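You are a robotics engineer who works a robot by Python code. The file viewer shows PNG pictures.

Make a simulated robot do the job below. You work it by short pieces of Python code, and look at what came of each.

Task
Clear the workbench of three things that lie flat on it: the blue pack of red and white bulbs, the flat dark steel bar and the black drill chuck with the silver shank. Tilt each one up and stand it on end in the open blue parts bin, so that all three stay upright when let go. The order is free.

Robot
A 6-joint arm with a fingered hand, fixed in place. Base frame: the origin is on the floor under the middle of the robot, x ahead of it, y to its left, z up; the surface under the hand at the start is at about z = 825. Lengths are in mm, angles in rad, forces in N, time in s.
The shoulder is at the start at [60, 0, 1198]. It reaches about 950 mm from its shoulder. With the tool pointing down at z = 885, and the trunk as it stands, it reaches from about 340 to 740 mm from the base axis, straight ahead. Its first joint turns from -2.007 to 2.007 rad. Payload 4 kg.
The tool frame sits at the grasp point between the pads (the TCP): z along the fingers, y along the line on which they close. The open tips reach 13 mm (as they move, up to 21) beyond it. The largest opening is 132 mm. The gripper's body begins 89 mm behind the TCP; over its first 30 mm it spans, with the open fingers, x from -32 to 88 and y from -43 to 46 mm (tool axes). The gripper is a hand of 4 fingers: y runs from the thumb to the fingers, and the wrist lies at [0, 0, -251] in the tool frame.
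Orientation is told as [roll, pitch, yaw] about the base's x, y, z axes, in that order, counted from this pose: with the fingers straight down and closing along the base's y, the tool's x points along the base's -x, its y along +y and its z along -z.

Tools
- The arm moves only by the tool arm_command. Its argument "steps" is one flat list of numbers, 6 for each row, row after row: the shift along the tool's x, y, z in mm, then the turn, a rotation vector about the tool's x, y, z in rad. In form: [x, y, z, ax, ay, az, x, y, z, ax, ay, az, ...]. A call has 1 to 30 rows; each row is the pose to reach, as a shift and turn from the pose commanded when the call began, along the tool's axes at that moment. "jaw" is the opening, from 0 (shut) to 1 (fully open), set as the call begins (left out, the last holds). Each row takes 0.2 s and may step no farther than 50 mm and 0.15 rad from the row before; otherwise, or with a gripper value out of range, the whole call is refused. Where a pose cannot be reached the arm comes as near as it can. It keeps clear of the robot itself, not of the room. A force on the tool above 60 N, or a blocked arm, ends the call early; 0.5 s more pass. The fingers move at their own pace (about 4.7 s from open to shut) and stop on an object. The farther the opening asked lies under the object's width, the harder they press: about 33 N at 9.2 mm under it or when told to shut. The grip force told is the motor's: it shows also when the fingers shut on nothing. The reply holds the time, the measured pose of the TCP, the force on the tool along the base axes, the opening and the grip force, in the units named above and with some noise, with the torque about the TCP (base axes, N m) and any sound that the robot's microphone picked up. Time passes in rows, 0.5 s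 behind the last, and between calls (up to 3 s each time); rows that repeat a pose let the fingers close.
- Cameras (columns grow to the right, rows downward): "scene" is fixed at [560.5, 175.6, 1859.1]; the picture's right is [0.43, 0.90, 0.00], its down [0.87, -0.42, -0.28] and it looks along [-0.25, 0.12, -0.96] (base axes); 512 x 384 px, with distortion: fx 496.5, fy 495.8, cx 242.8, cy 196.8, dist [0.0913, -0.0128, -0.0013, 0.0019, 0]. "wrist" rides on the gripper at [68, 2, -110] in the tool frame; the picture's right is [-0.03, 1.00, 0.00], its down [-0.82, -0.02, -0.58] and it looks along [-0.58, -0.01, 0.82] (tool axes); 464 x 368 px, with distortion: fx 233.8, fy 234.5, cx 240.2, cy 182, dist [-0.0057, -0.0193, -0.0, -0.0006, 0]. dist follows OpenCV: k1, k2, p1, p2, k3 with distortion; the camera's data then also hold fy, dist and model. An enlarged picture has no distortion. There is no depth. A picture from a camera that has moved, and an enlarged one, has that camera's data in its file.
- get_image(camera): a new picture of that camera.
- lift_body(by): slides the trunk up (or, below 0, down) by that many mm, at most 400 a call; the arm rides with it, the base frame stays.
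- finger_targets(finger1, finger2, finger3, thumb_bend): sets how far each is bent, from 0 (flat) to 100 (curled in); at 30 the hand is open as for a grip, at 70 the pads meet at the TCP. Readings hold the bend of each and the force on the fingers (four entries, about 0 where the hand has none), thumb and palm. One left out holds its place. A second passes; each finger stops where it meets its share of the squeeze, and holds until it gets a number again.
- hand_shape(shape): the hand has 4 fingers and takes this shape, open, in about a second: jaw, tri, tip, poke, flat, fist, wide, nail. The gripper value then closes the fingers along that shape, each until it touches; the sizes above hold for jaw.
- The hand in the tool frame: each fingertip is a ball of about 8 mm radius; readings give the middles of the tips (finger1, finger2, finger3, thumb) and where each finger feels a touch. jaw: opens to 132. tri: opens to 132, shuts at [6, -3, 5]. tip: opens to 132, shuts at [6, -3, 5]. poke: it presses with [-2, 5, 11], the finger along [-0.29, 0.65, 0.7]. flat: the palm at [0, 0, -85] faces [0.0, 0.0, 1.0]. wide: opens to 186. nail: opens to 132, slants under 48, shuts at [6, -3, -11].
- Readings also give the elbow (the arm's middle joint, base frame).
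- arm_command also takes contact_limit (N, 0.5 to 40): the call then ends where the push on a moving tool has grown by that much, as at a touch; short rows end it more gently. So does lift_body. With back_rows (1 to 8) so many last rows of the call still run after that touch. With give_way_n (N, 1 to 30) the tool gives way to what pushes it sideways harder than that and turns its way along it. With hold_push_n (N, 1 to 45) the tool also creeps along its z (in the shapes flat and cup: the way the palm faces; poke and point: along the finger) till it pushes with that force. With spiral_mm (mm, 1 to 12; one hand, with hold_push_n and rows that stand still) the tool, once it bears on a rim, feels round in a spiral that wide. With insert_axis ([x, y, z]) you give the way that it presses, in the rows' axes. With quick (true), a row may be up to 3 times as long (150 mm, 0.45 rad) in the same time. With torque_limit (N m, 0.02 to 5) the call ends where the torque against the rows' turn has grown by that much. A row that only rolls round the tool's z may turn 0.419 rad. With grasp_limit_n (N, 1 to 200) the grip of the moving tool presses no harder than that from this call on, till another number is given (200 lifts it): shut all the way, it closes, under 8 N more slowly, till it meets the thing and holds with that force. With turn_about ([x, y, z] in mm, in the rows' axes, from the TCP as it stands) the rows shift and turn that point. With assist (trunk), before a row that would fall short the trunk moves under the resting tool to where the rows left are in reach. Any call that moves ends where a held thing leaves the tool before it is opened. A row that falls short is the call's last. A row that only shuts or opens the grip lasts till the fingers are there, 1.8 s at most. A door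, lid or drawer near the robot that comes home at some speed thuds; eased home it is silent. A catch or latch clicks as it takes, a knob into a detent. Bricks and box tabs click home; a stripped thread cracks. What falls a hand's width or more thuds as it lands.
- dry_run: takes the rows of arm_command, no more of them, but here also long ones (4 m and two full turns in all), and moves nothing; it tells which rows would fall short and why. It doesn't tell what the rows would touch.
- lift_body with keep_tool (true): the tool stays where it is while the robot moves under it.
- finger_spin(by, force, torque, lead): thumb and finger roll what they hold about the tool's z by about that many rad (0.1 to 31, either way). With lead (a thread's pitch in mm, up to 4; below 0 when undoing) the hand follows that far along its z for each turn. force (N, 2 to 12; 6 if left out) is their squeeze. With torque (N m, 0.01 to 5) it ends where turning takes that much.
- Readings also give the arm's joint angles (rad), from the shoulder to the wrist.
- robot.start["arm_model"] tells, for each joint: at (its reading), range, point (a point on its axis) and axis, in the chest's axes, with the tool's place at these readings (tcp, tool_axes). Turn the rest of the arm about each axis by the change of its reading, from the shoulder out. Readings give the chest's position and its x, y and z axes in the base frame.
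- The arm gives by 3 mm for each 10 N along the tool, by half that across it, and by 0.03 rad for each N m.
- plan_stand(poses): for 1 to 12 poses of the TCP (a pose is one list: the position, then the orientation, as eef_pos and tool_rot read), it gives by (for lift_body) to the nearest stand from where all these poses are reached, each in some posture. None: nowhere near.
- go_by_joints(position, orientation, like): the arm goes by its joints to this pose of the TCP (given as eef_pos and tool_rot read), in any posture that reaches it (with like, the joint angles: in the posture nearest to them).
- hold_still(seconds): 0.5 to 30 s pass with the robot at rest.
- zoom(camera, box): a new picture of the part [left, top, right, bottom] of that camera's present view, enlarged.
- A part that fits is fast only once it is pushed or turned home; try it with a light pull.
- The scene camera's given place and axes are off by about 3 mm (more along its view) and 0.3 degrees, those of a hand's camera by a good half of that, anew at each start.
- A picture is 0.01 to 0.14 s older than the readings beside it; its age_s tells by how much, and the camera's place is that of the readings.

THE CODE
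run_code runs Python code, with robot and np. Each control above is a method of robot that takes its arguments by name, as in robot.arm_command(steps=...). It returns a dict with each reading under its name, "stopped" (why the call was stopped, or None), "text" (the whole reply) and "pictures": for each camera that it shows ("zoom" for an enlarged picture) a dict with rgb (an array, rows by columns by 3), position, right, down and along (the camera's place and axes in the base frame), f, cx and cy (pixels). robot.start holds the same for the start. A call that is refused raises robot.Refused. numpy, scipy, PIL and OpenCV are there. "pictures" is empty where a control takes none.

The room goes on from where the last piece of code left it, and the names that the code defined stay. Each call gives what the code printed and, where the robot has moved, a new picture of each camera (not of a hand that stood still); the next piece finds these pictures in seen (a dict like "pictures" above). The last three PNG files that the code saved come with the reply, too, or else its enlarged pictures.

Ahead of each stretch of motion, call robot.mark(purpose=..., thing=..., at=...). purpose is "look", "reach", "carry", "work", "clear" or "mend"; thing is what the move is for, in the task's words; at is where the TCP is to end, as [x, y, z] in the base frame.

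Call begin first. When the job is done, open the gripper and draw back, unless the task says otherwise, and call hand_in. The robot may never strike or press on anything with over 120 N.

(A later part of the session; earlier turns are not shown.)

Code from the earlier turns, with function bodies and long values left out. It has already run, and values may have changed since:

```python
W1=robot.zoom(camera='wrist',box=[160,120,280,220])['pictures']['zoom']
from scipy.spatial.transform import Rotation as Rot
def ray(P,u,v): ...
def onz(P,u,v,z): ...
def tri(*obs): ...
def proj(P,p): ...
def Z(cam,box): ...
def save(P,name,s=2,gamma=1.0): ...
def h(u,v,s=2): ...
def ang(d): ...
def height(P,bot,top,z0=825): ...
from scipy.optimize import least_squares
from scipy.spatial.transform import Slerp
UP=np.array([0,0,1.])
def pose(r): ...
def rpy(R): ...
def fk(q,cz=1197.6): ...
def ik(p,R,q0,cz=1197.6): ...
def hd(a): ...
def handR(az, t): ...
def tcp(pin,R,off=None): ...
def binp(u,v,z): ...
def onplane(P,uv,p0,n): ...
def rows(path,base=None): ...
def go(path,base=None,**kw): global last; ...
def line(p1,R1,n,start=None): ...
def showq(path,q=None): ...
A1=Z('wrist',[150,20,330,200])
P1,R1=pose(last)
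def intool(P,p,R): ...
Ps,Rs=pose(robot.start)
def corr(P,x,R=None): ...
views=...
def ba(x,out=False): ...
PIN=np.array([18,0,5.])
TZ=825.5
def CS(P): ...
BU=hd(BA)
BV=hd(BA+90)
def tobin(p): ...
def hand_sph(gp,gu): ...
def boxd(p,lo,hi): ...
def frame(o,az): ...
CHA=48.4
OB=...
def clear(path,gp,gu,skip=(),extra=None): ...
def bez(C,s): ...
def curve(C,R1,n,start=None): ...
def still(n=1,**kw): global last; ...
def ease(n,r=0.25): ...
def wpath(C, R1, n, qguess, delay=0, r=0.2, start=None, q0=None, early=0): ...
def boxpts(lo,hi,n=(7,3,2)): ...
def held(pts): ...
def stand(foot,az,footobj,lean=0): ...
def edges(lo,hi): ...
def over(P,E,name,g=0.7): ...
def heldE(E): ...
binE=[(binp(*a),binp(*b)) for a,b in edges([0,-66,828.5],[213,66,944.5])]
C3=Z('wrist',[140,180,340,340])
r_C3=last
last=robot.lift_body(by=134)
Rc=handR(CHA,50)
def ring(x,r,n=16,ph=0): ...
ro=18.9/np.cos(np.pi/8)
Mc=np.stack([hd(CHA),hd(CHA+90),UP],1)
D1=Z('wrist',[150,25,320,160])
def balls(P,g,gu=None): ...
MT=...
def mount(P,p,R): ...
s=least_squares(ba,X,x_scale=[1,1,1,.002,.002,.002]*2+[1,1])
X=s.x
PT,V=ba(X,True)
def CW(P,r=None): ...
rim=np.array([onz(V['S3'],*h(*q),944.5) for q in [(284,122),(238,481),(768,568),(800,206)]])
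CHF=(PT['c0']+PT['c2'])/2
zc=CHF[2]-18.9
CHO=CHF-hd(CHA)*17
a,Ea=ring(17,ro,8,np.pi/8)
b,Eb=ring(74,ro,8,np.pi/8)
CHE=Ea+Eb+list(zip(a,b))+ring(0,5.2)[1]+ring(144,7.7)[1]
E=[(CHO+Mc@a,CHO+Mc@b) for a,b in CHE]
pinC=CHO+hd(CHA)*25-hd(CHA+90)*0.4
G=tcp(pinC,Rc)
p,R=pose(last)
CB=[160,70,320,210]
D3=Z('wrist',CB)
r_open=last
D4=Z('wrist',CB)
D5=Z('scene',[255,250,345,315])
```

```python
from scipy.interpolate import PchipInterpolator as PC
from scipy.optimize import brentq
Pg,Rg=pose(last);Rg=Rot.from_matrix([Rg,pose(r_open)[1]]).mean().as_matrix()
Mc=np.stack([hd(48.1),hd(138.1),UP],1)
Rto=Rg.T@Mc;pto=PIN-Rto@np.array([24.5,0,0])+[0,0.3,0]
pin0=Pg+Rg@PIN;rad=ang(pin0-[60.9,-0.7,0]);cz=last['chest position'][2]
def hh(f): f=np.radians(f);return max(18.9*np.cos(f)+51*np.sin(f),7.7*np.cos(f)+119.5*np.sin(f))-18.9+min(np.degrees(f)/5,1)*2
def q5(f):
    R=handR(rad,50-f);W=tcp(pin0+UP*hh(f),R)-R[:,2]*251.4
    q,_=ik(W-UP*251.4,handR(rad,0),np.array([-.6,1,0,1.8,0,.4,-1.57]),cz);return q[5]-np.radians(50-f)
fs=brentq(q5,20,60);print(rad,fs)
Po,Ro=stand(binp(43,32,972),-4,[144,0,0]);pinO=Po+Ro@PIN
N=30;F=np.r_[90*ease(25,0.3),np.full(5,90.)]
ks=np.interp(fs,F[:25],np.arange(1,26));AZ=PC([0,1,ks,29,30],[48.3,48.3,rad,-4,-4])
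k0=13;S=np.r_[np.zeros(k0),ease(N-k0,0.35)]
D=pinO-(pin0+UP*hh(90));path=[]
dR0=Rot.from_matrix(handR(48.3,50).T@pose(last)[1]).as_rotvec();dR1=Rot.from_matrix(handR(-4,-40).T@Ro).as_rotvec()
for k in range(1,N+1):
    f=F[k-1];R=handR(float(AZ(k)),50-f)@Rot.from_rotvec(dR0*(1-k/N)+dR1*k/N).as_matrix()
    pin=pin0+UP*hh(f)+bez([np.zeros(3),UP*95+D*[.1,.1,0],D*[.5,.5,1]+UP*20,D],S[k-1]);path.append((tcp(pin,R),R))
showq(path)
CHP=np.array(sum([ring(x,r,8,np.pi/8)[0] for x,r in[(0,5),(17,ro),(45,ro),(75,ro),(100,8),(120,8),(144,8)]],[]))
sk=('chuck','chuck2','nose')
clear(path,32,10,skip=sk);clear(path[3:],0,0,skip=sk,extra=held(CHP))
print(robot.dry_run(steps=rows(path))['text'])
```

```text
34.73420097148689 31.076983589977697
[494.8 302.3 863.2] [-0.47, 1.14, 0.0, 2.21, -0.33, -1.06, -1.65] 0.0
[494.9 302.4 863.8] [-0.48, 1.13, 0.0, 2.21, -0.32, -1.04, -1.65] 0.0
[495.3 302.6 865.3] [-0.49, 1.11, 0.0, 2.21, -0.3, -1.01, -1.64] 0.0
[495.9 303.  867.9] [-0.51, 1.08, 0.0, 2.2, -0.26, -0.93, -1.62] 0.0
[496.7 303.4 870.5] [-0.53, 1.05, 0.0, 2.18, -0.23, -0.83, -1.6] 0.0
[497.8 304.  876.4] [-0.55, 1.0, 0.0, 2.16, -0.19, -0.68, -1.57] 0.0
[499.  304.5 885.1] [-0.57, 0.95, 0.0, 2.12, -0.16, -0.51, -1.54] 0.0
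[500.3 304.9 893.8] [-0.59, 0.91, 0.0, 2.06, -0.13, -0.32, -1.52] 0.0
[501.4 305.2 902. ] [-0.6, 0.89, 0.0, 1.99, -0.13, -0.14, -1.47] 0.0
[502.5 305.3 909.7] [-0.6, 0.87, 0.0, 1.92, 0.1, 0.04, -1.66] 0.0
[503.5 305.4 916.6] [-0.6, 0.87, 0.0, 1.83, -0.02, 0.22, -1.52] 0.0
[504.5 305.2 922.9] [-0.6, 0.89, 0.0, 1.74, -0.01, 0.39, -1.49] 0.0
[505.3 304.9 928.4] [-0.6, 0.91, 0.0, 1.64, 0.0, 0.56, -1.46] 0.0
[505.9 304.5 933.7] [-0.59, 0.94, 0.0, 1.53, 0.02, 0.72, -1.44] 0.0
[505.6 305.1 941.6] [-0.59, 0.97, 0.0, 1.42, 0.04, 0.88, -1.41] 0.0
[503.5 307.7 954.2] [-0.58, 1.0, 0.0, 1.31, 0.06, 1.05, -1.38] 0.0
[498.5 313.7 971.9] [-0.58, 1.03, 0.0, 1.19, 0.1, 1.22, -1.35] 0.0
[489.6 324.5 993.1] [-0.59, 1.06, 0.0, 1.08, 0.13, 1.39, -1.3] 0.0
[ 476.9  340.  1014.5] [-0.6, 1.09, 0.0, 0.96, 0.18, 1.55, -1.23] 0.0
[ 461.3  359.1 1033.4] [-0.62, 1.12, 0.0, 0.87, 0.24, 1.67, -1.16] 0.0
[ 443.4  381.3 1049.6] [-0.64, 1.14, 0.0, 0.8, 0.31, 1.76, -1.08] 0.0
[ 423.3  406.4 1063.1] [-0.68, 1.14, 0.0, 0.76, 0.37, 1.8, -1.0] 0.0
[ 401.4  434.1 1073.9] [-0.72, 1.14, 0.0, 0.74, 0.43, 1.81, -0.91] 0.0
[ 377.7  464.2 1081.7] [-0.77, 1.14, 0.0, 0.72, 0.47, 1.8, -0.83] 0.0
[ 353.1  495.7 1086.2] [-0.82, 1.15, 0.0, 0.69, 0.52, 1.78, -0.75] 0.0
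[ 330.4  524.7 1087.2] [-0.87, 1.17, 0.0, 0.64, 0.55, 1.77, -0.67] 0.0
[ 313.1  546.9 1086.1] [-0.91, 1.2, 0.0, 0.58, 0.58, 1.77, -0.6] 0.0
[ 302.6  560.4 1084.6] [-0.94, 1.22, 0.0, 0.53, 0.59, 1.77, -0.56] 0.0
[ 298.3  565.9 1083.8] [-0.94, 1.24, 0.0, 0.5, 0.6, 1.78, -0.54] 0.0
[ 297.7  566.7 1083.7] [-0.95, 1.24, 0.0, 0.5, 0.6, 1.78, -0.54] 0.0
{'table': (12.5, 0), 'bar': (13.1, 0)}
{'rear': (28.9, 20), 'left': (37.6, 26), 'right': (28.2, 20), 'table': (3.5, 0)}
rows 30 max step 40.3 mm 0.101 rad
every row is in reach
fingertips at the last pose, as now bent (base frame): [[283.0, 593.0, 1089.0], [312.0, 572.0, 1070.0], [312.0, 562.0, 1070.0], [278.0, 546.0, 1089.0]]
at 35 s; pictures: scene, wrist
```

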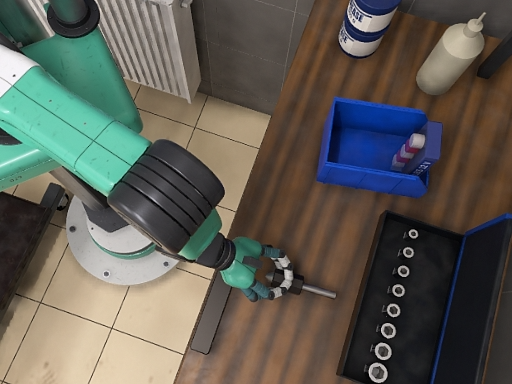

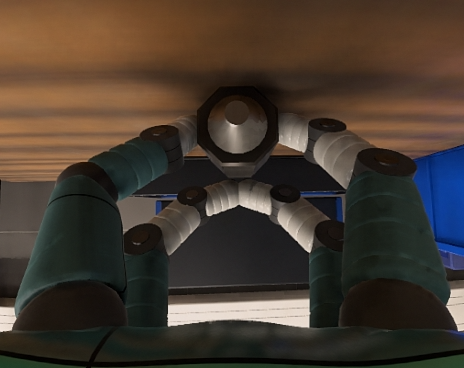

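```python
Pl,Rl=stand(binp(43,32,828),-4,[144,0,0])
robot.mark(purpose='carry',thing='black drill chuck',at=[float(x) for x in Pl])
go(path);print(Po,rpy(Ro).round(3).tolist())
E1=Z('wrist',CB);r_E1=last;save(E1,'e1.png',2,.6)
p,R=pose(last);c=proj(robot.start['pictures']['scene'],p+R@(pto+Rto@np.array([70,0,0])))[0]
E2=Z('scene',[c[0]-50,c[1]-42,c[0]+50,c[1]+42]);over(CS(E2),heldE(CHE),'o2.png',.6)
```

```text
rows 30 max step 40.3 mm 0.101 rad
time_s: 41.3
eef_pos: [297.6, 567.7, 1082.1]
tool_rot: [-0.001, 0.698, -0.077]
wrist_force: [0.0, 0.3, -4.8]
wrist_torque: [0.0, -0.05, 0.03]
finger_gap: 25.7
grasp_force: 21.1
shape: jaw
bend: [60.0, 73.0, 73.0, 61.0]
finger forces: [22.1, 0.1, 0.0, 0.1, 22.0, 0.0]
fingertips: [[17.8, 25.1, 5.9], [-18.3, 4.9, -0.4], [-17.4, -4.5, 0.0], [18.8, -22.6, 4.9]]
touch: [[18.2, 20.2, 5.8], -, -, [19.4, -18.5, 4.7]]
joint angles: [-0.949, 1.248, 0.0, 0.48, 0.595, 1.782, -0.529]
elbow: [280.7, 309.2, 1284.5]
joints allow a turn about the tool's z of: [3.491, -2.443]
trunk travel left (down, up): [-904.0, 86.0]
chest position: [1.0, -0.3, 1196.5]
chest axes: [[1.0, 0.0, -0.0001], [0.0, 1.0, -0.0004], [0.0001, 0.0004, 1.0]]
[ 297.7  566.7 1083.7] [0.006, 0.7, -0.069]
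at 41 s; pictures: scene, wrist, e1.png, o2.png
```

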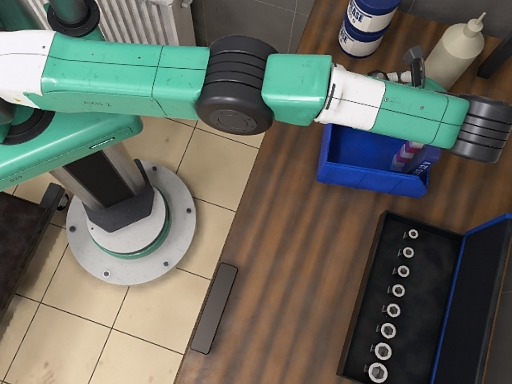

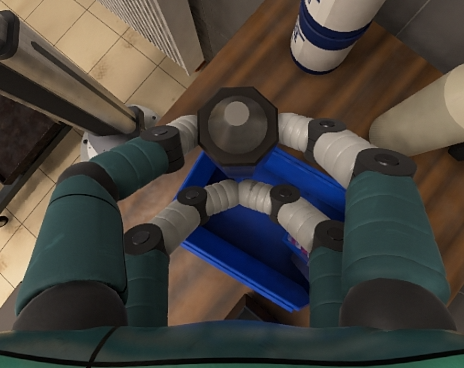

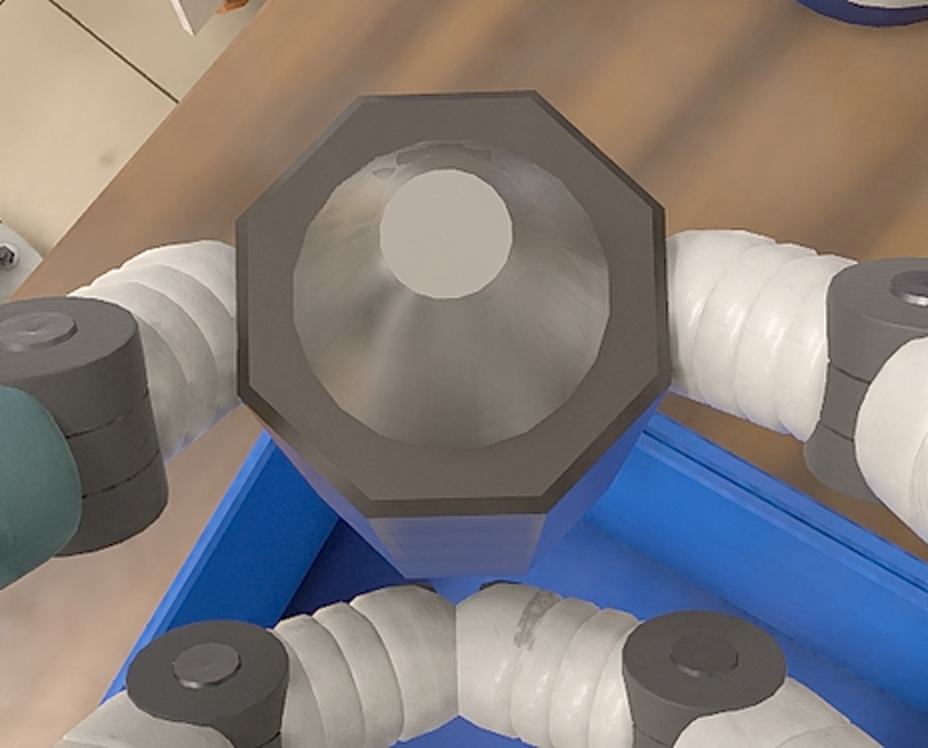

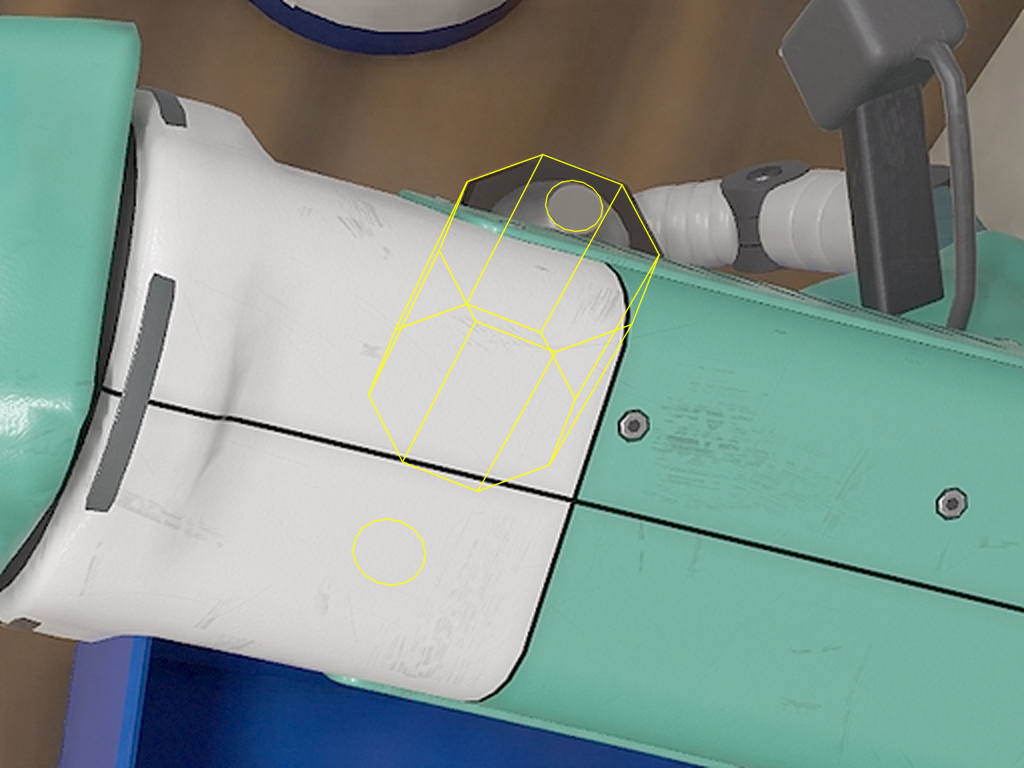

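```python
def octp(x,a): a=np.radians(a);return [x,ro*np.cos(a),ro*np.sin(a)]
OP=np.array([[0,0,0]]+[octp(17,a) for a in(-112.5,-67.5,-22.5,22.5,67.5,112.5,157.5,202.5)]+[octp(74,112.5),octp(74,67.5)])
def pnp(P,uvs,OP):
    Q=corr(mount(P,np.zeros(3),np.eye(3)),X[:6]);uv=np.array([h(*u) for u in uvs])
    f=lambda x:(proj(Q,pto+x[:3]+OP@(Rto@Rot.from_rotvec(x[3:]).as_matrix()).T)-uv).ravel()
    s=least_squares(f,np.zeros(6));print('shift',Rto.T@s.x[:3],'rot deg',np.degrees(s.x[3:]).round(2).tolist(),'rms',np.sqrt(np.mean(s.fun**2)).round(2));return s.x
xa=pnp(D4,[(446,230),(358,90),(536,87),(665,205),(669,382),(543,512),(367,517),(234,393),(233,216),(404,577),(526,574)],OP)
xb=pnp(E1,[(446,234),(359,95),(535,90),(665,209),(669,385),(545,513),(369,518),(237,396),(235,221),(406,577),(528,573)],OP)
pto=pto+xb[:3]-xa[:3];Rto=Rto@Rot.from_rotvec(xb[3:]-xa[3:]*.5).as_matrix()
def state(foot):
    p,R=pose(last);a=-(R@Rto)[:,0];print('foot',tobin(p+R@(pto+Rto@np.array(foot))),'top leans (u,v) deg',np.degrees([a@BU,a@BV]).round(2).tolist())
state([144,0,0])
Pl,Rl=stand(binp(43,32,828),-4,[144,0,0],lean=-0.5)
sk=('chuck','chuck2','nose')
path=line(Pl+UP*8,Rl,12);clear(path+[(Pl,Rl)],32,10,skip=sk);clear([(Pl,Rl)],48,48,skip=sk);clear(path,0,0,skip=sk,extra=held(CHP))
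print(robot.dry_run(steps=rows(path))['text'])
E3=Z('wrist',[150,120,370,320]);over(CW(E3),binE+[(binp(*a),binp(*b)) for a,b in edges([148,-41,828],[202,41,979])],'o1.png',.6)
```

```text
shift [-3.6  0.1  1.5] rot deg [0.01, 0.95, 0.37] rms 0.71
shift [-2.8  0.2  1.6] rot deg [-0.15, 1.08, 0.52] rms 0.59
foot [ 43.4  33.9 969.6] top leans (u,v) deg [0.22, -0.43]
{'rear': (10.4, 12), 'left': (13.0, 12), 'right': (17.9, 12), 'packB': (20.1, 9)}
{'rear': (6.4, 0), 'left': (8.9, 0), 'right': (17.1, 0), 'packB': (18.4, 0)}
{'rear': (22.4, 11), 'left': (13.1, 11), 'table': (10.4, 11)}
rows 12 max step 14.8 mm 0.002 rad
every row is in reach
fingertips at the last pose, as now bent (base frame): [[281.0, 593.0, 955.0], [311.0, 571.0, 937.0], [311.0, 561.0, 937.0], [278.0, 545.0, 956.0]]
at 41 s; pictures: scene, wrist, o1.png
```

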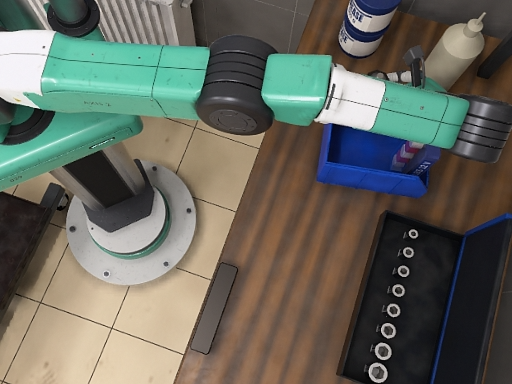

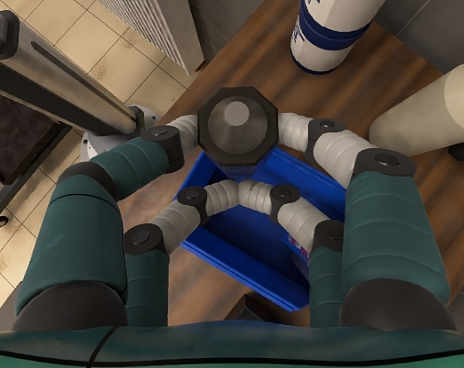

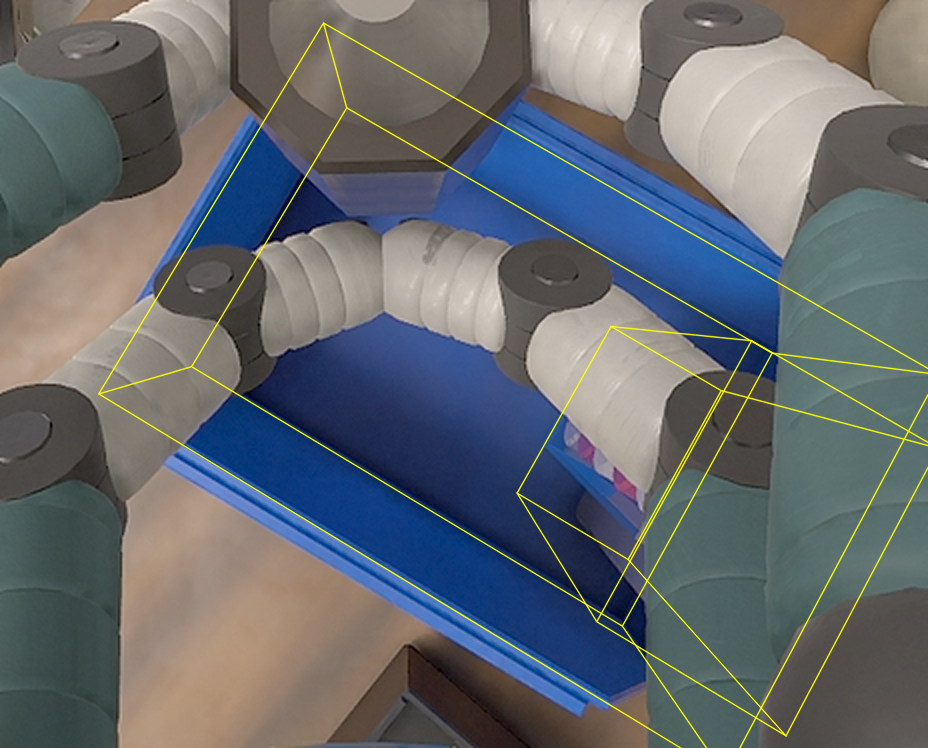

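```python
go(path);state([144,0,0])
if not last['stopped']:
    p,R=pose(last)
    go([(p-UP*i*0.6,R) for i in range(1,21)],contact_limit=3);state([144,0,0])
E4=Z('wrist',CB);save(E4,'e4.png',2,.6)
p,R=pose(last);c=proj(robot.start['pictures']['scene'],p+R@(pto+Rto@np.array([70,0,0])))[0]
E2=Z('scene',[c[0]-50,c[1]-42,c[0]+50,c[1]+42]);over(CS(E2),heldE(CHE),'o2.png',.6)
```

```text
rows 12 max step 14.8 mm 0.002 rad
time_s: 44.2
eef_pos: [297.6, 566.8, 946.4]
tool_rot: [0.001, 0.68, -0.073]
wrist_force: [-0.2, -0.3, -5.6]
wrist_torque: [-0.03, -0.1, 0.0]
finger_gap: 25.7
grasp_force: 20.7
shape: jaw
bend: [60.0, 73.0, 73.0, 61.0]
finger forces: [22.1, 0.0, 0.0, 0.1, 22.2, 0.0]
fingertips: [[17.8, 25.1, 5.9], [-18.3, 4.9, -0.4], [-17.4, -4.5, 0.0], [18.8, -22.6, 4.9]]
touch: [[18.1, 20.1, 6.1], -, -, [19.9, -19.2, 5.5]]
joint angles: [-0.951, 1.396, 0.0, 0.581, 0.569, 1.562, -0.668]
elbow: [286.7, 318.8, 1228.5]
joints allow a turn about the tool's z of: [3.665, -2.269]
trunk travel left (down, up): [-904.0, 86.0]
chest position: [1.0, -0.3, 1196.5]
chest axes: [[1.0, 0.0, -0.0002], [0.0, 1.0, -0.0004], [0.0002, 0.0004, 1.0]]
foot [ 43.9  31.7 833.6] top leans (u,v) deg [-0.4, 0.41]
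rows 20 max step 0.6 mm 0.000 rad
time_s: 47.5
eef_pos: [298.1, 567.2, 943.9]
tool_rot: [0.001, 0.683, -0.074]
wrist_force: [0.2, -0.4, -3.0]
wrist_torque: [0.0, -0.08, 0.02]
finger_gap: 25.3
grasp_force: 19.9
shape: jaw
bend: [60.0, 73.0, 73.0, 61.0]
finger forces: [20.9, 0.0, 0.0, 0.0, 21.1, 0.0]
fingertips: [[17.8, 25.1, 5.9], [-18.3, 4.9, -0.4], [-17.4, -4.5, 0.0], [17.6, -23.5, 4.9]]
touch: [[16.8, 20.1, 6.3], -, -, [18.6, -18.3, 4.7]]
joint angles: [-0.953, 1.414, 0.0, 0.56, 0.571, 1.564, -0.665]
elbow: [286.7, 318.9, 1221.5]
joints allow a turn about the tool's z of: [3.665, -2.269]
trunk travel left (down, up): [-904.0, 86.0]
chest position: [0.9, -0.5, 1196.5]
chest axes: [[1.0, 0.0, -0.0001], [0.0, 1.0, -0.0002], [0.0001, 0.0002, 1.0]]
stopped in row 14: the force on the tool changed by as much as was asked; the commanded pose now lies on the row's line, as far along as the tool got
foot [ 44.3  31.8 831.1] top leans (u,v) deg [-0.31, 0.26]
at 48 s; pictures: scene, wrist, e4.png, o2.png
```

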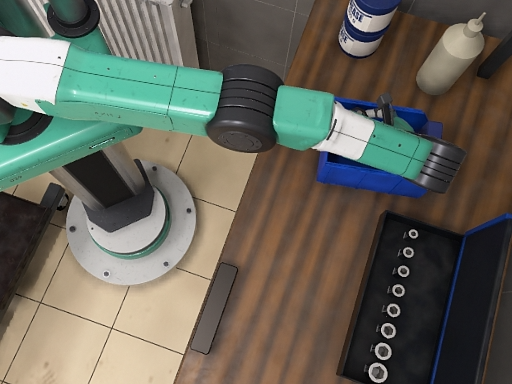

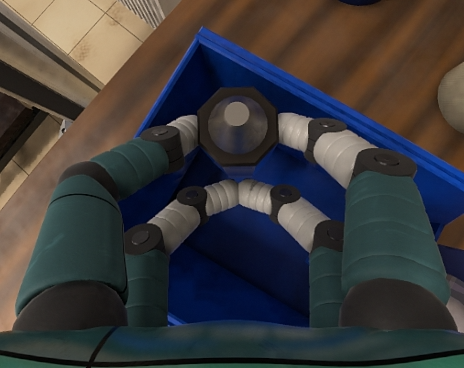

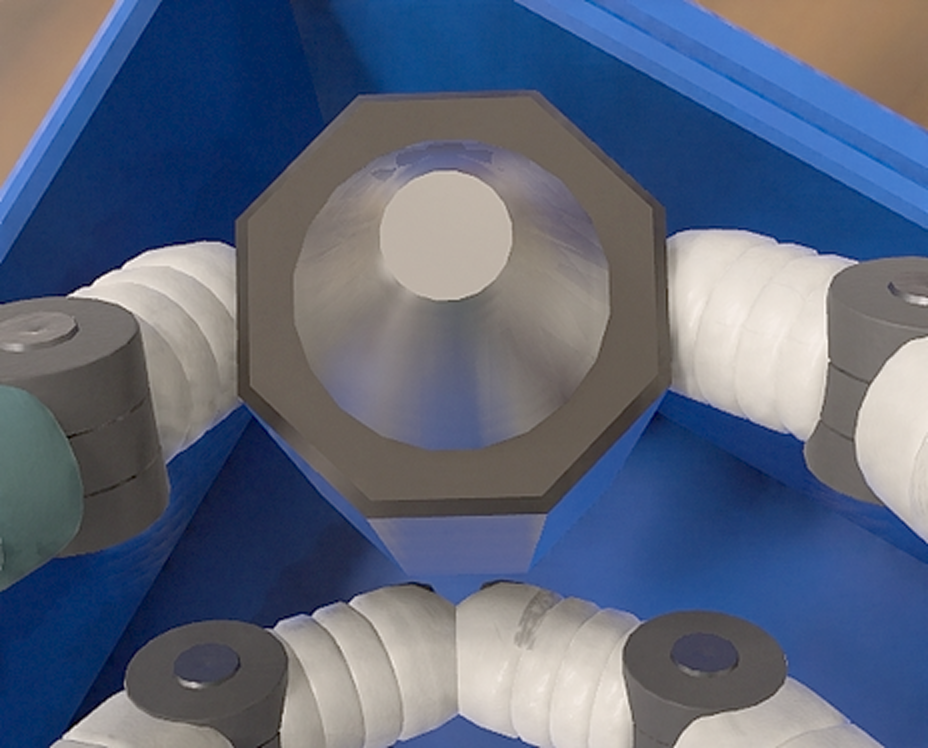

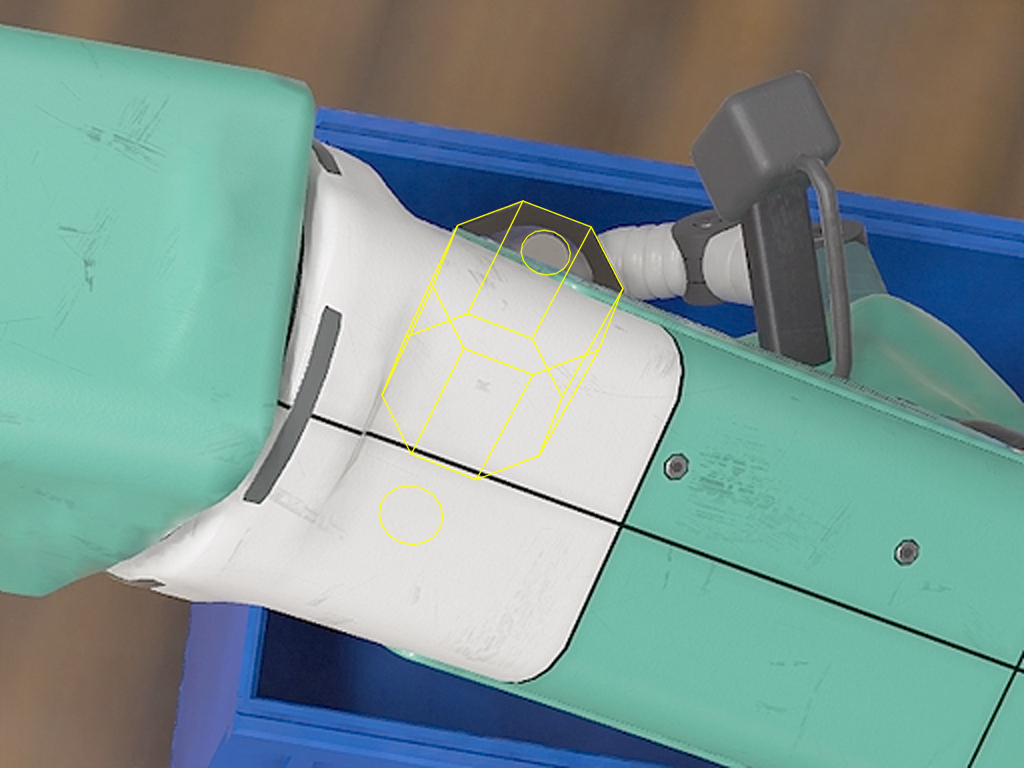

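```python
p,R=pose(last)
go([(p-UP*0.5,R),(p-UP*1.0,R),(p-UP*1.0,R),(p-UP*1.0,R)],grasp_limit_n=10);state([144,0,0])
E4=Z('wrist',CB);save(E4,'e4.png',2,.6)
```

```text
rows 4 max step 0.5 mm 0.000 rad
time_s: 48.7
eef_pos: [298.1, 567.2, 943.9]
tool_rot: [0.001, 0.683, -0.074]
wrist_force: [-0.3, 0.4, 0.9]
mean force: [0.38, 0.08, -0.37]
wrist_torque: [-0.01, 0.01, 0.03]
finger_gap: 25.8
grasp_force: 10.5
shape: jaw
bend: [60.0, 72.0, 72.0, 61.0]
finger forces: [13.0, 0.0, 0.1, 0.0, 12.9, 0.1]
fingertips: [[17.8, 25.1, 5.9], [-17.6, 6.8, 1.4], [-18.2, -7.4, 0.4], [17.9, -24.6, 5.6]]
touch: [[17.5, 19.9, 6.0], -, -, [17.6, -19.6, 5.7]]
joint angles: [-0.953, 1.415, 0.0, 0.557, 0.571, 1.567, -0.665]
elbow: [284.7, 318.3, 1218.5]
joints allow a turn about the tool's z of: [3.665, -2.269]
trunk travel left (down, up): [-904.0, 86.0]
chest position: [0.8, -0.7, 1196.5]
chest axes: [[1.0, 0.0, 0.0], [0.0, 1.0, 0.0], [0.0, 0.0, 1.0]]
foot [ 44.3  31.8 831.1] top leans (u,v) deg [-0.31, 0.26]
at 49 s; pictures: scene, wrist, e4.png
```

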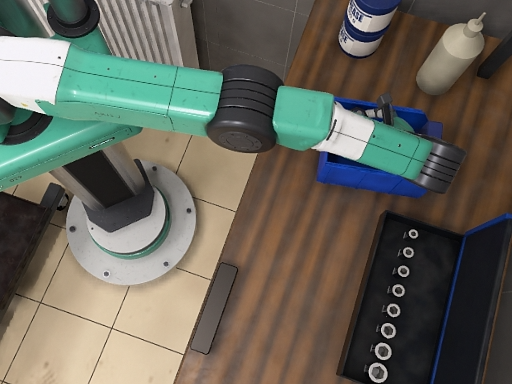

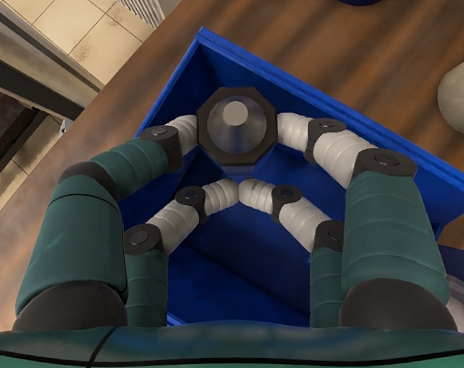

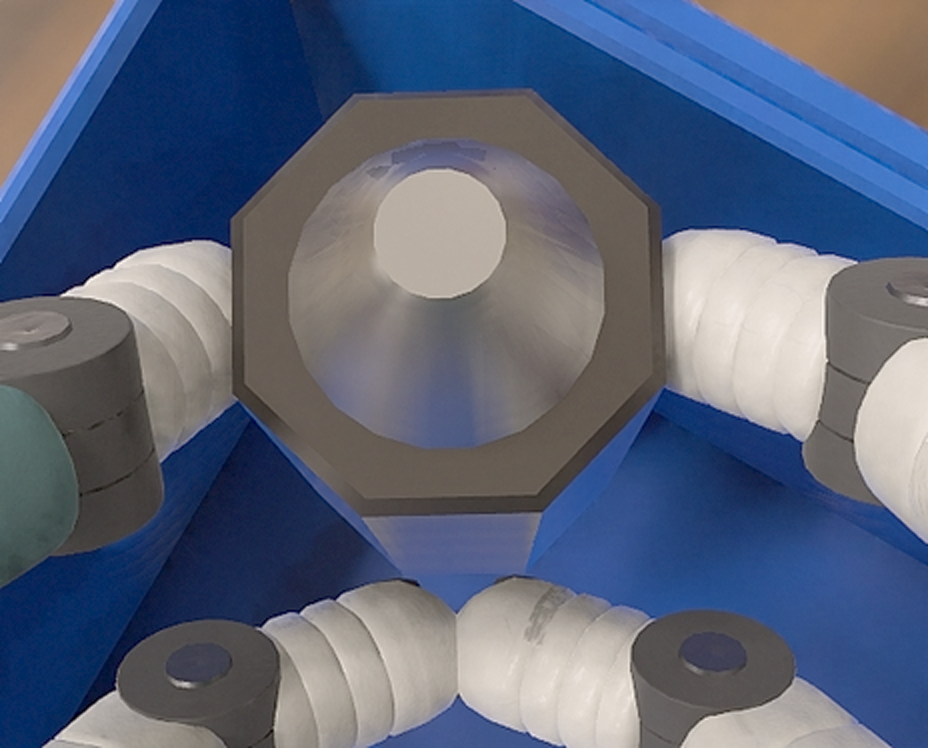

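```python
p,R=pose(last)
robot.mark(purpose='clear',thing='black drill chuck',at=[float(x) for x in p+UP*75])
still(1,jaw=48/132)
E4=Z('wrist',CB);save(E4,'e4.png',2,.6)
```

```text
time_s: 50.9
eef_pos: [297.6, 567.4, 941.4]
tool_rot: [0.003, 0.683, -0.074]
wrist_force: [0.1, -1.9, 0.2]
mean force: [0.06, 0.18, -0.38]
wrist_torque: [0.02, -0.01, 0.01]
finger_gap: 48.1
grasp_force: 0.0
shape: jaw
bend: [55.0, 56.0, 56.0, 55.0]
finger forces: [0.0, 0.0, 0.0, 0.1, 0.0, 0.1]
fingertips: [[18.3, 32.7, 4.6], [-17.5, 30.7, 5.4], [-18.4, -31.3, 5.0], [18.2, -32.8, 5.0]]
joint angles: [-0.953, 1.417, 0.0, 0.557, 0.572, 1.566, -0.667]
elbow: [284.7, 318.3, 1218.5]
joints allow a turn about the tool's z of: [3.665, -2.269]
trunk travel left (down, up): [-904.0, 86.0]
chest position: [0.8, -0.7, 1196.5]
chest axes: [[1.0, 0.0, 0.0], [0.0, 1.0, 0.0], [0.0, 0.0, 1.0]]
at 51 s; pictures: scene, wrist, e4.png
```

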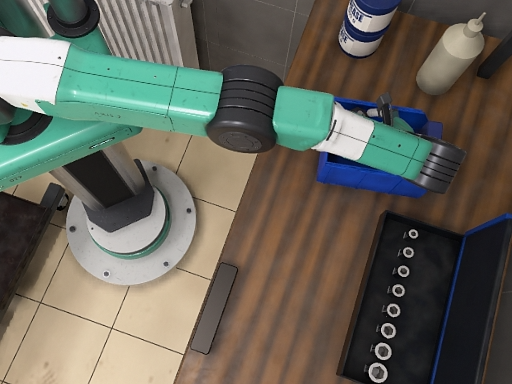

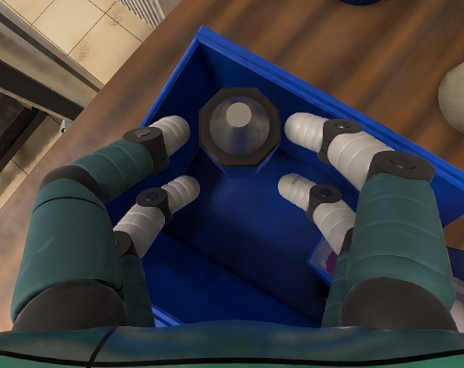

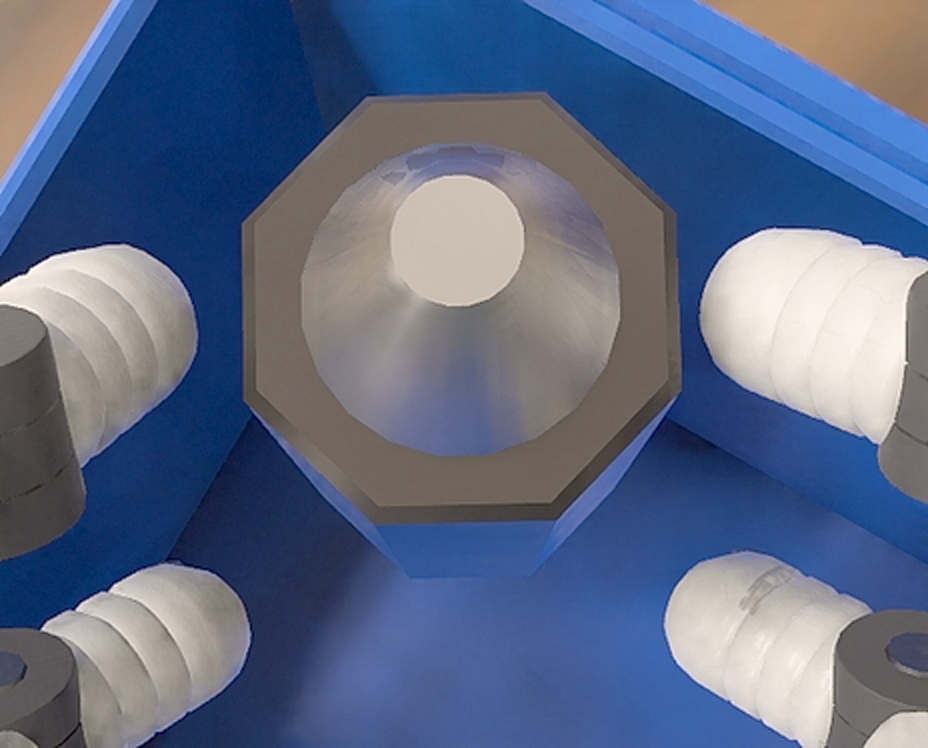

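```python
for k in sk: OB.pop(k)
OB['chuckB']=(tobin,[24,12,898],[64,52,958]);OB['noseB']=(tobin,[33,21,958],[55,43,975])
S=V['Sbar'];bp=np.array([onz(S,*h(*q),841.2) for q in [(549,61),(569,53),(675,92),(682,109),(466,717),(447,728),(337,688),(328,669)]])
BRO=(bp[1]+bp[2])/2;e1=(bp[5]+bp[6])/2;BRA=(ang(bp[7]-bp[0])+ang(bp[4]-bp[3]))/2;BL=np.linalg.norm(e1-BRO);BRO[2]=825.7;print(BRO,BRA,ang(e1-BRO),BL)
Rb=handR(BRA,50);pinB=BRO+hd(BRA)*15+UP*9.3;G=tcp(pinB,Rb);pre=G+UP*22-hd(BRA)*4
p,R=pose(last)
N=30;k0=6
C=[p+UP*58-R[:,1]*0.8,p+UP*150,pre+UP*200-hd(BRA)*30,pre]
tt=np.linspace(0,1,300);pp=np.r_[np.linspace(p,C[0],40)[:-1],[bez(C,t) for t in tt]];L=np.r_[0,np.cumsum(np.linalg.norm(np.diff(pp,axis=0),axis=1))]
sl=Slerp([0,1],Rot.from_matrix([R,Rb]));W=np.r_[np.zeros(7),ease(22,0.25),1]
path=[(np.array([np.interp(s*L[-1],L,pp[:,j]) for j in range(3)]),sl(min(w,1)).as_matrix()) for s,w in zip(ease(N,0.33),W)]
showq(path);clear(path,48,48);clear(path[5:],48,48)
print(robot.dry_run(steps=rows(path))['text'])
```

```text
[420.7 223.3 825.7] -45.14414345967317 -45.28146028548259 178.52139736391734
[297.6 567.4 941.6] [-0.95, 1.41, 0.0, 0.56, 0.57, 1.56, -0.67] 0.0
[297.6 567.4 943.2] [-0.95, 1.41, 0.0, 0.56, 0.57, 1.57, -0.67] 0.0
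[297.6 567.3 947.4] [-0.95, 1.4, 0.0, 0.57, 0.57, 1.57, -0.66] 0.0
[297.6 567.2 955. ] [-0.95, 1.39, 0.0, 0.58, 0.57, 1.57, -0.66] 0.0
[297.6 567.1 966.7] [-0.95, 1.36, 0.0, 0.59, 0.57, 1.58, -0.66] 0.0
[297.6 566.8 982.7] [-0.95, 1.33, 0.0, 0.61, 0.57, 1.59, -0.65] 0.0
[ 297.6  566.5 1002.7] [-0.95, 1.3, 0.0, 0.61, 0.57, 1.61, -0.63] 0.0
[ 300.8  557.4 1023.6] [-0.94, 1.24, 0.0, 0.69, 0.57, 1.61, -0.65] 0.0
[ 307.7  537.6 1038.3] [-0.92, 1.15, 0.0, 0.82, 0.54, 1.57, -0.68] 0.0
[ 316.2  513.5 1046.9] [-0.9, 1.07, 0.0, 0.97, 0.5, 1.5, -0.71] 0.0
[ 325.1  488.2 1051.4] [-0.88, 0.98, 0.0, 1.11, 0.45, 1.42, -0.71] 0.0
[ 334.1  462.7 1052.9] [-0.87, 0.91, 0.0, 1.24, 0.38, 1.33, -0.68] 0.0
[ 343.2  437.1 1052. ] [-0.86, 0.84, 0.0, 1.36, 0.31, 1.23, -0.64] 0.0
[ 352.3  411.7 1049. ] [-0.85, 0.78, 0.0, 1.47, 0.23, 1.14, -0.58] 0.0
[ 361.4  386.6 1044. ] [-0.85, 0.73, 0.0, 1.57, 0.14, 1.04, -0.51] 0.0
[ 370.5  362.  1037.1] [-0.84, 0.7, 0.0, 1.66, 0.05, 0.95, -0.42] 0.0
[ 379.4  337.9 1028.2] [-0.84, 0.67, 0.0, 1.75, -0.06, 0.86, -0.3] 0.0
[ 388.2  314.7 1017.2] [-0.84, 0.66, 0.0, 1.83, -0.19, 0.77, -0.16] 0.0
[ 396.7  292.5 1004. ] [-0.84, 0.67, 0.0, 1.9, -0.35, 0.7, 0.02] 0.0
[404.9 271.9 988.4] [-0.84, 0.69, 0.0, 1.96, -0.54, 0.64, 0.24] 0.0
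[412.5 253.3 970.4] [-0.85, 0.73, 0.0, 2.02, -0.75, 0.6, 0.5] 0.0
[419.1 237.9 950.9] [-0.86, 0.78, 0.0, 2.05, -0.97, 0.61, 0.77] 0.0
[424.3 226.5 931.3] [-0.88, 0.85, 0.0, 2.06, -1.14, 0.64, 1.02] 0.0
[428.2 218.9 913.3] [-0.91, 0.93, 0.0, 2.05, -1.26, 0.71, 1.22] 0.0
[430.8 214.3 898.3] [-0.93, 1.0, 0.0, 2.03, -1.31, 0.78, 1.35] 0.0
[432.4 211.9 887.1] [-0.95, 1.06, 0.0, 2.0, -1.33, 0.83, 1.44] 0.0
[433.3 210.7 879.7] [-0.96, 1.1, 0.0, 1.98, -1.34, 0.87, 1.48] 0.0
[433.7 210.2 875.7] [-0.97, 1.11, 0.0, 1.97, -1.34, 0.88, 1.5] 0.0
[433.9 210.  874.2] [-0.97, 1.12, 0.0, 1.97, -1.34, 0.88, 1.5] 0.0
[433.9 210.  874. ] [-0.97, 1.12, 0.0, 1.97, -1.34, 0.88, 1.5] 0.0
{'rear': (7.7, 0), 'left': (9.2, 0), 'right': (17.4, 0), 'table': (23.3, 29), 'bar': (10.6, 29), 'packB': (17.3, 0), 'chuckB': (-1.7, 2), 'noseB': (8.2, 4)}
{'rear': (29.3, 0), 'left': (38.5, 0), 'table': (23.3, 24), 'bar': (10.6, 24), 'packB': (29.0, 0), 'chuckB': (14.2, 0), 'noseB': (14.1, 0)}
rows 30 max step 27.2 mm 0.102 rad
every row is in reach
fingertips at the last pose, as now bent (base frame): [[451.0, 238.0, 856.0], [467.0, 221.0, 884.0], [422.0, 176.0, 884.0], [406.0, 193.0, 856.0]]
at 51 s; pictures: scene, wrist
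```

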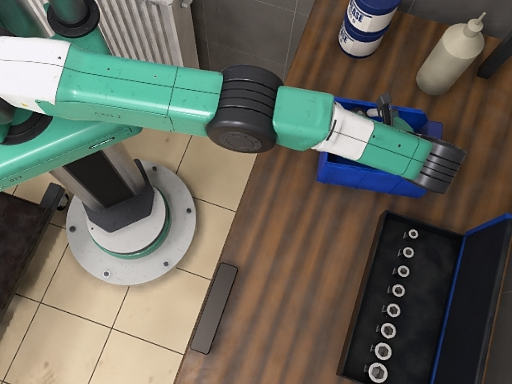

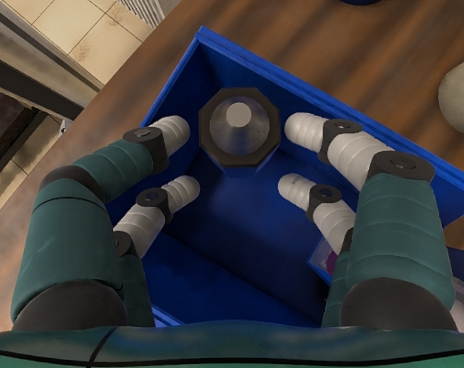

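```python
robot.mark(purpose='reach',thing='flat dark steel bar',at=[float(x) for x in G])
go(path,jaw=55/132,grasp_limit_n=200);print(pre,rpy(Rb).round(3).tolist())
Mb=np.stack([hd(BRA),hd(BRA+90),UP],1);BE=edges([0,-19.7,0],[BL,19.7,17])
E=[(BRO+Mb@a,BRO+Mb@b) for a,b in BE]
F1=Z('wrist',[150,40,330,190]);r_F1=last;over(CW(F1),balls(CW(F1),55)+E,'o1.png',.6)
F2=Z('scene',[310,85,450,205]);save(F2,'f2.png',2,.7)
```

```text
rows 30 max step 27.2 mm 0.102 rad
time_s: 57.3
eef_pos: [435.5, 210.0, 874.6]
tool_rot: [0.007, -0.876, -0.791]
wrist_force: [-0.5, 1.1, 0.4]
wrist_torque: [-0.03, 0.01, -0.03]
finger_gap: 54.8
grasp_force: 0.0
shape: jaw
bend: [54.0, 54.0, 54.0, 53.0]
finger forces: [0.1, 0.0, 0.1, 0.0, 0.0, 0.0]
fingertips: [[18.0, 34.6, 4.8], [-18.0, 35.3, 5.5], [-18.7, -35.0, 5.0], [18.8, -34.8, 4.7]]
joint angles: [-0.969, 1.122, 0.0, 1.969, -1.347, 0.885, 1.511]
elbow: [268.3, 305.3, 1332.1]
joints allow a turn about the tool's z of: [1.396, -4.538]
trunk travel left (down, up): [-904.0, 86.0]
chest position: [0.8, -0.7, 1196.5]
chest axes: [[1.0, 0.0, 0.0], [0.0, 1.0, 0.0], [0.0, 0.0, 1.0]]
[433.9 210.  874. ] [0.0, -0.873, -0.788]
at 57 s; pictures: scene, wrist, o1.png, f2.png
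```

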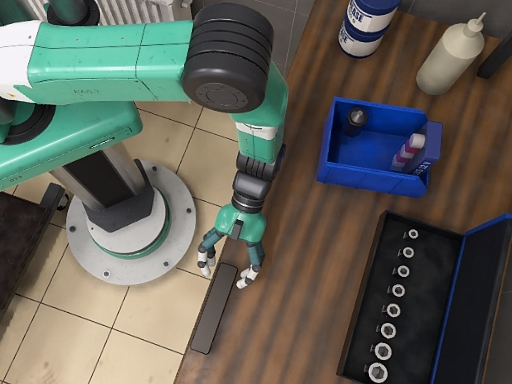

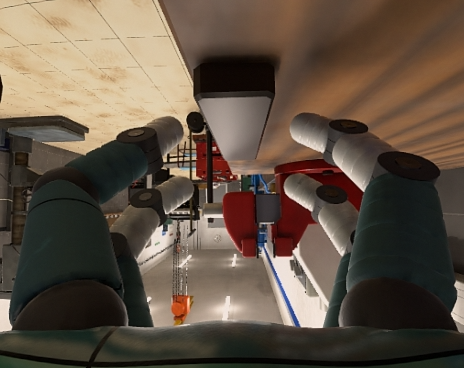

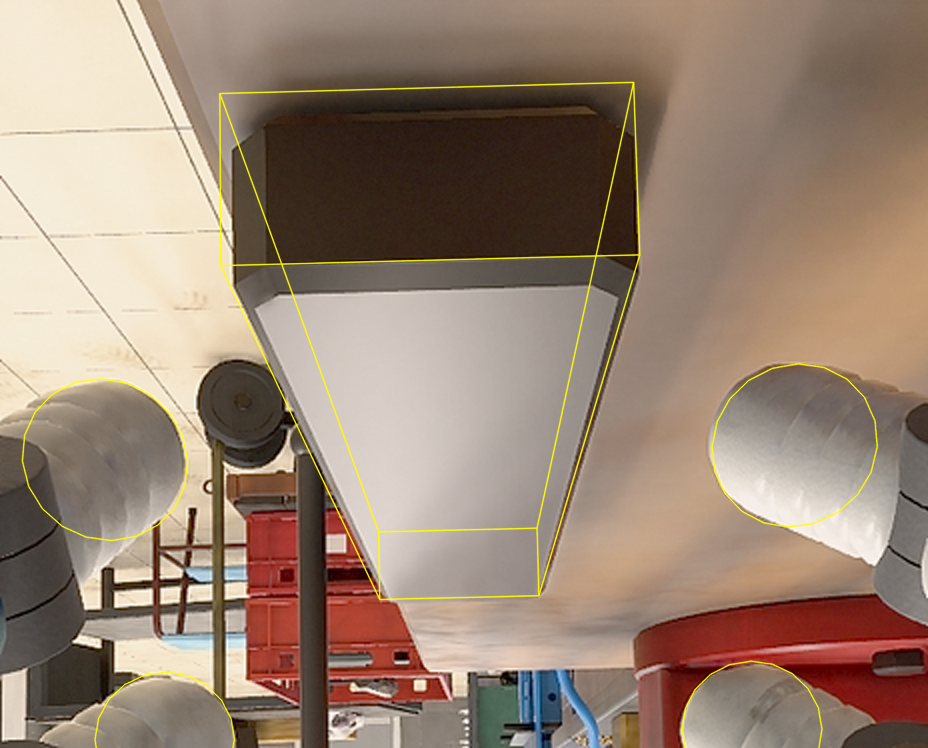

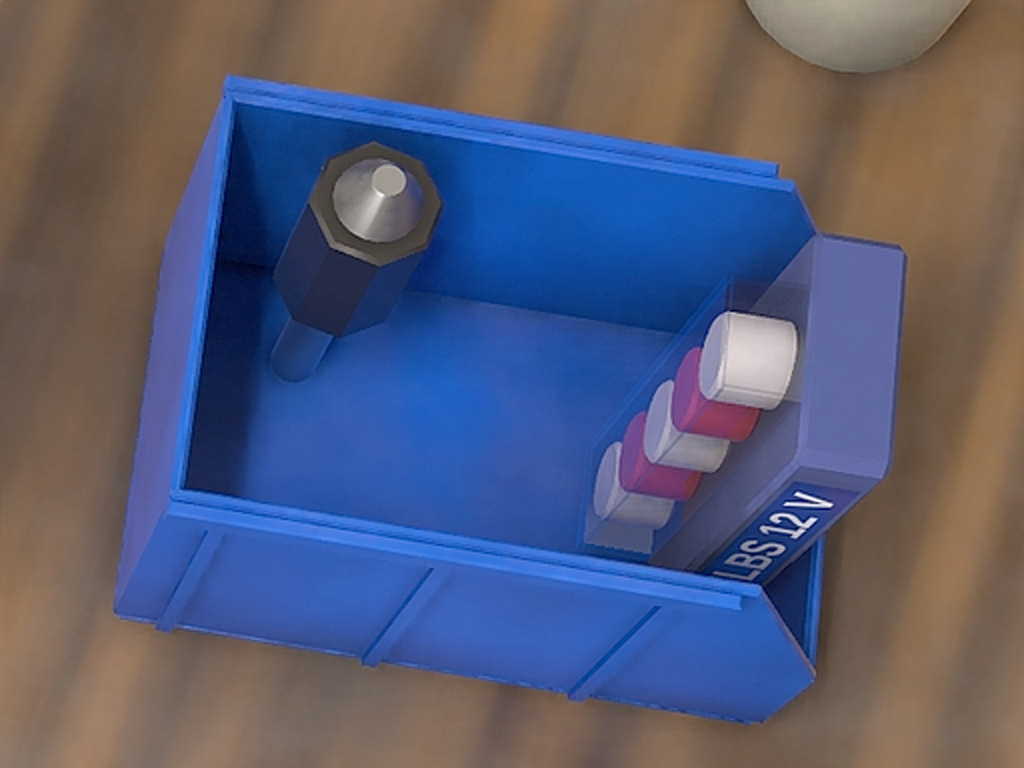

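```python
pinB=BRO+hd(BRA)*15+hd(BRA+90)*0.5+UP*(9.6+1.1);G=tcp(pinB,Rb)
go(line(G,Rb,6),jaw=48/132,contact_limit=4);print(G)
BB=[160,70,320,210]
F3=Z('wrist',BB);r_F3=last;over(CW(F3),balls(CW(F3),48)+E,'o1.png',.6)
```

```text
rows 6 max step 4.8 mm 0.001 rad
time_s: 58.8
eef_pos: [436.4, 206.8, 853.2]
tool_rot: [0.006, -0.875, -0.793]
wrist_force: [0.1, 0.0, 1.1]
wrist_torque: [0.03, 0.0, 0.0]
finger_gap: 47.6
grasp_force: 0.1
shape: jaw
bend: [55.0, 56.0, 56.0, 55.0]
finger forces: [0.0, 0.0, 0.1, 0.0, 0.1, 0.0]
fingertips: [[18.1, 32.3, 5.3], [-17.5, 32.2, 5.9], [-18.1, -31.9, 6.0], [17.3, -31.4, 5.7]]
joint angles: [-0.963, 1.176, 0.0, 1.943, -1.377, 0.88, 1.548]
elbow: [274.9, 309.0, 1309.3]
joints allow a turn about the tool's z of: [1.396, -4.538]
trunk travel left (down, up): [-904.0, 86.0]
chest position: [0.8, -0.7, 1196.5]
chest axes: [[1.0, 0.0, 0.0], [0.0, 1.0, 0.0], [0.0, 0.0, 1.0]]
[437.1 207.5 853.4]
at 59 s; pictures: scene, wrist, o1.png
```

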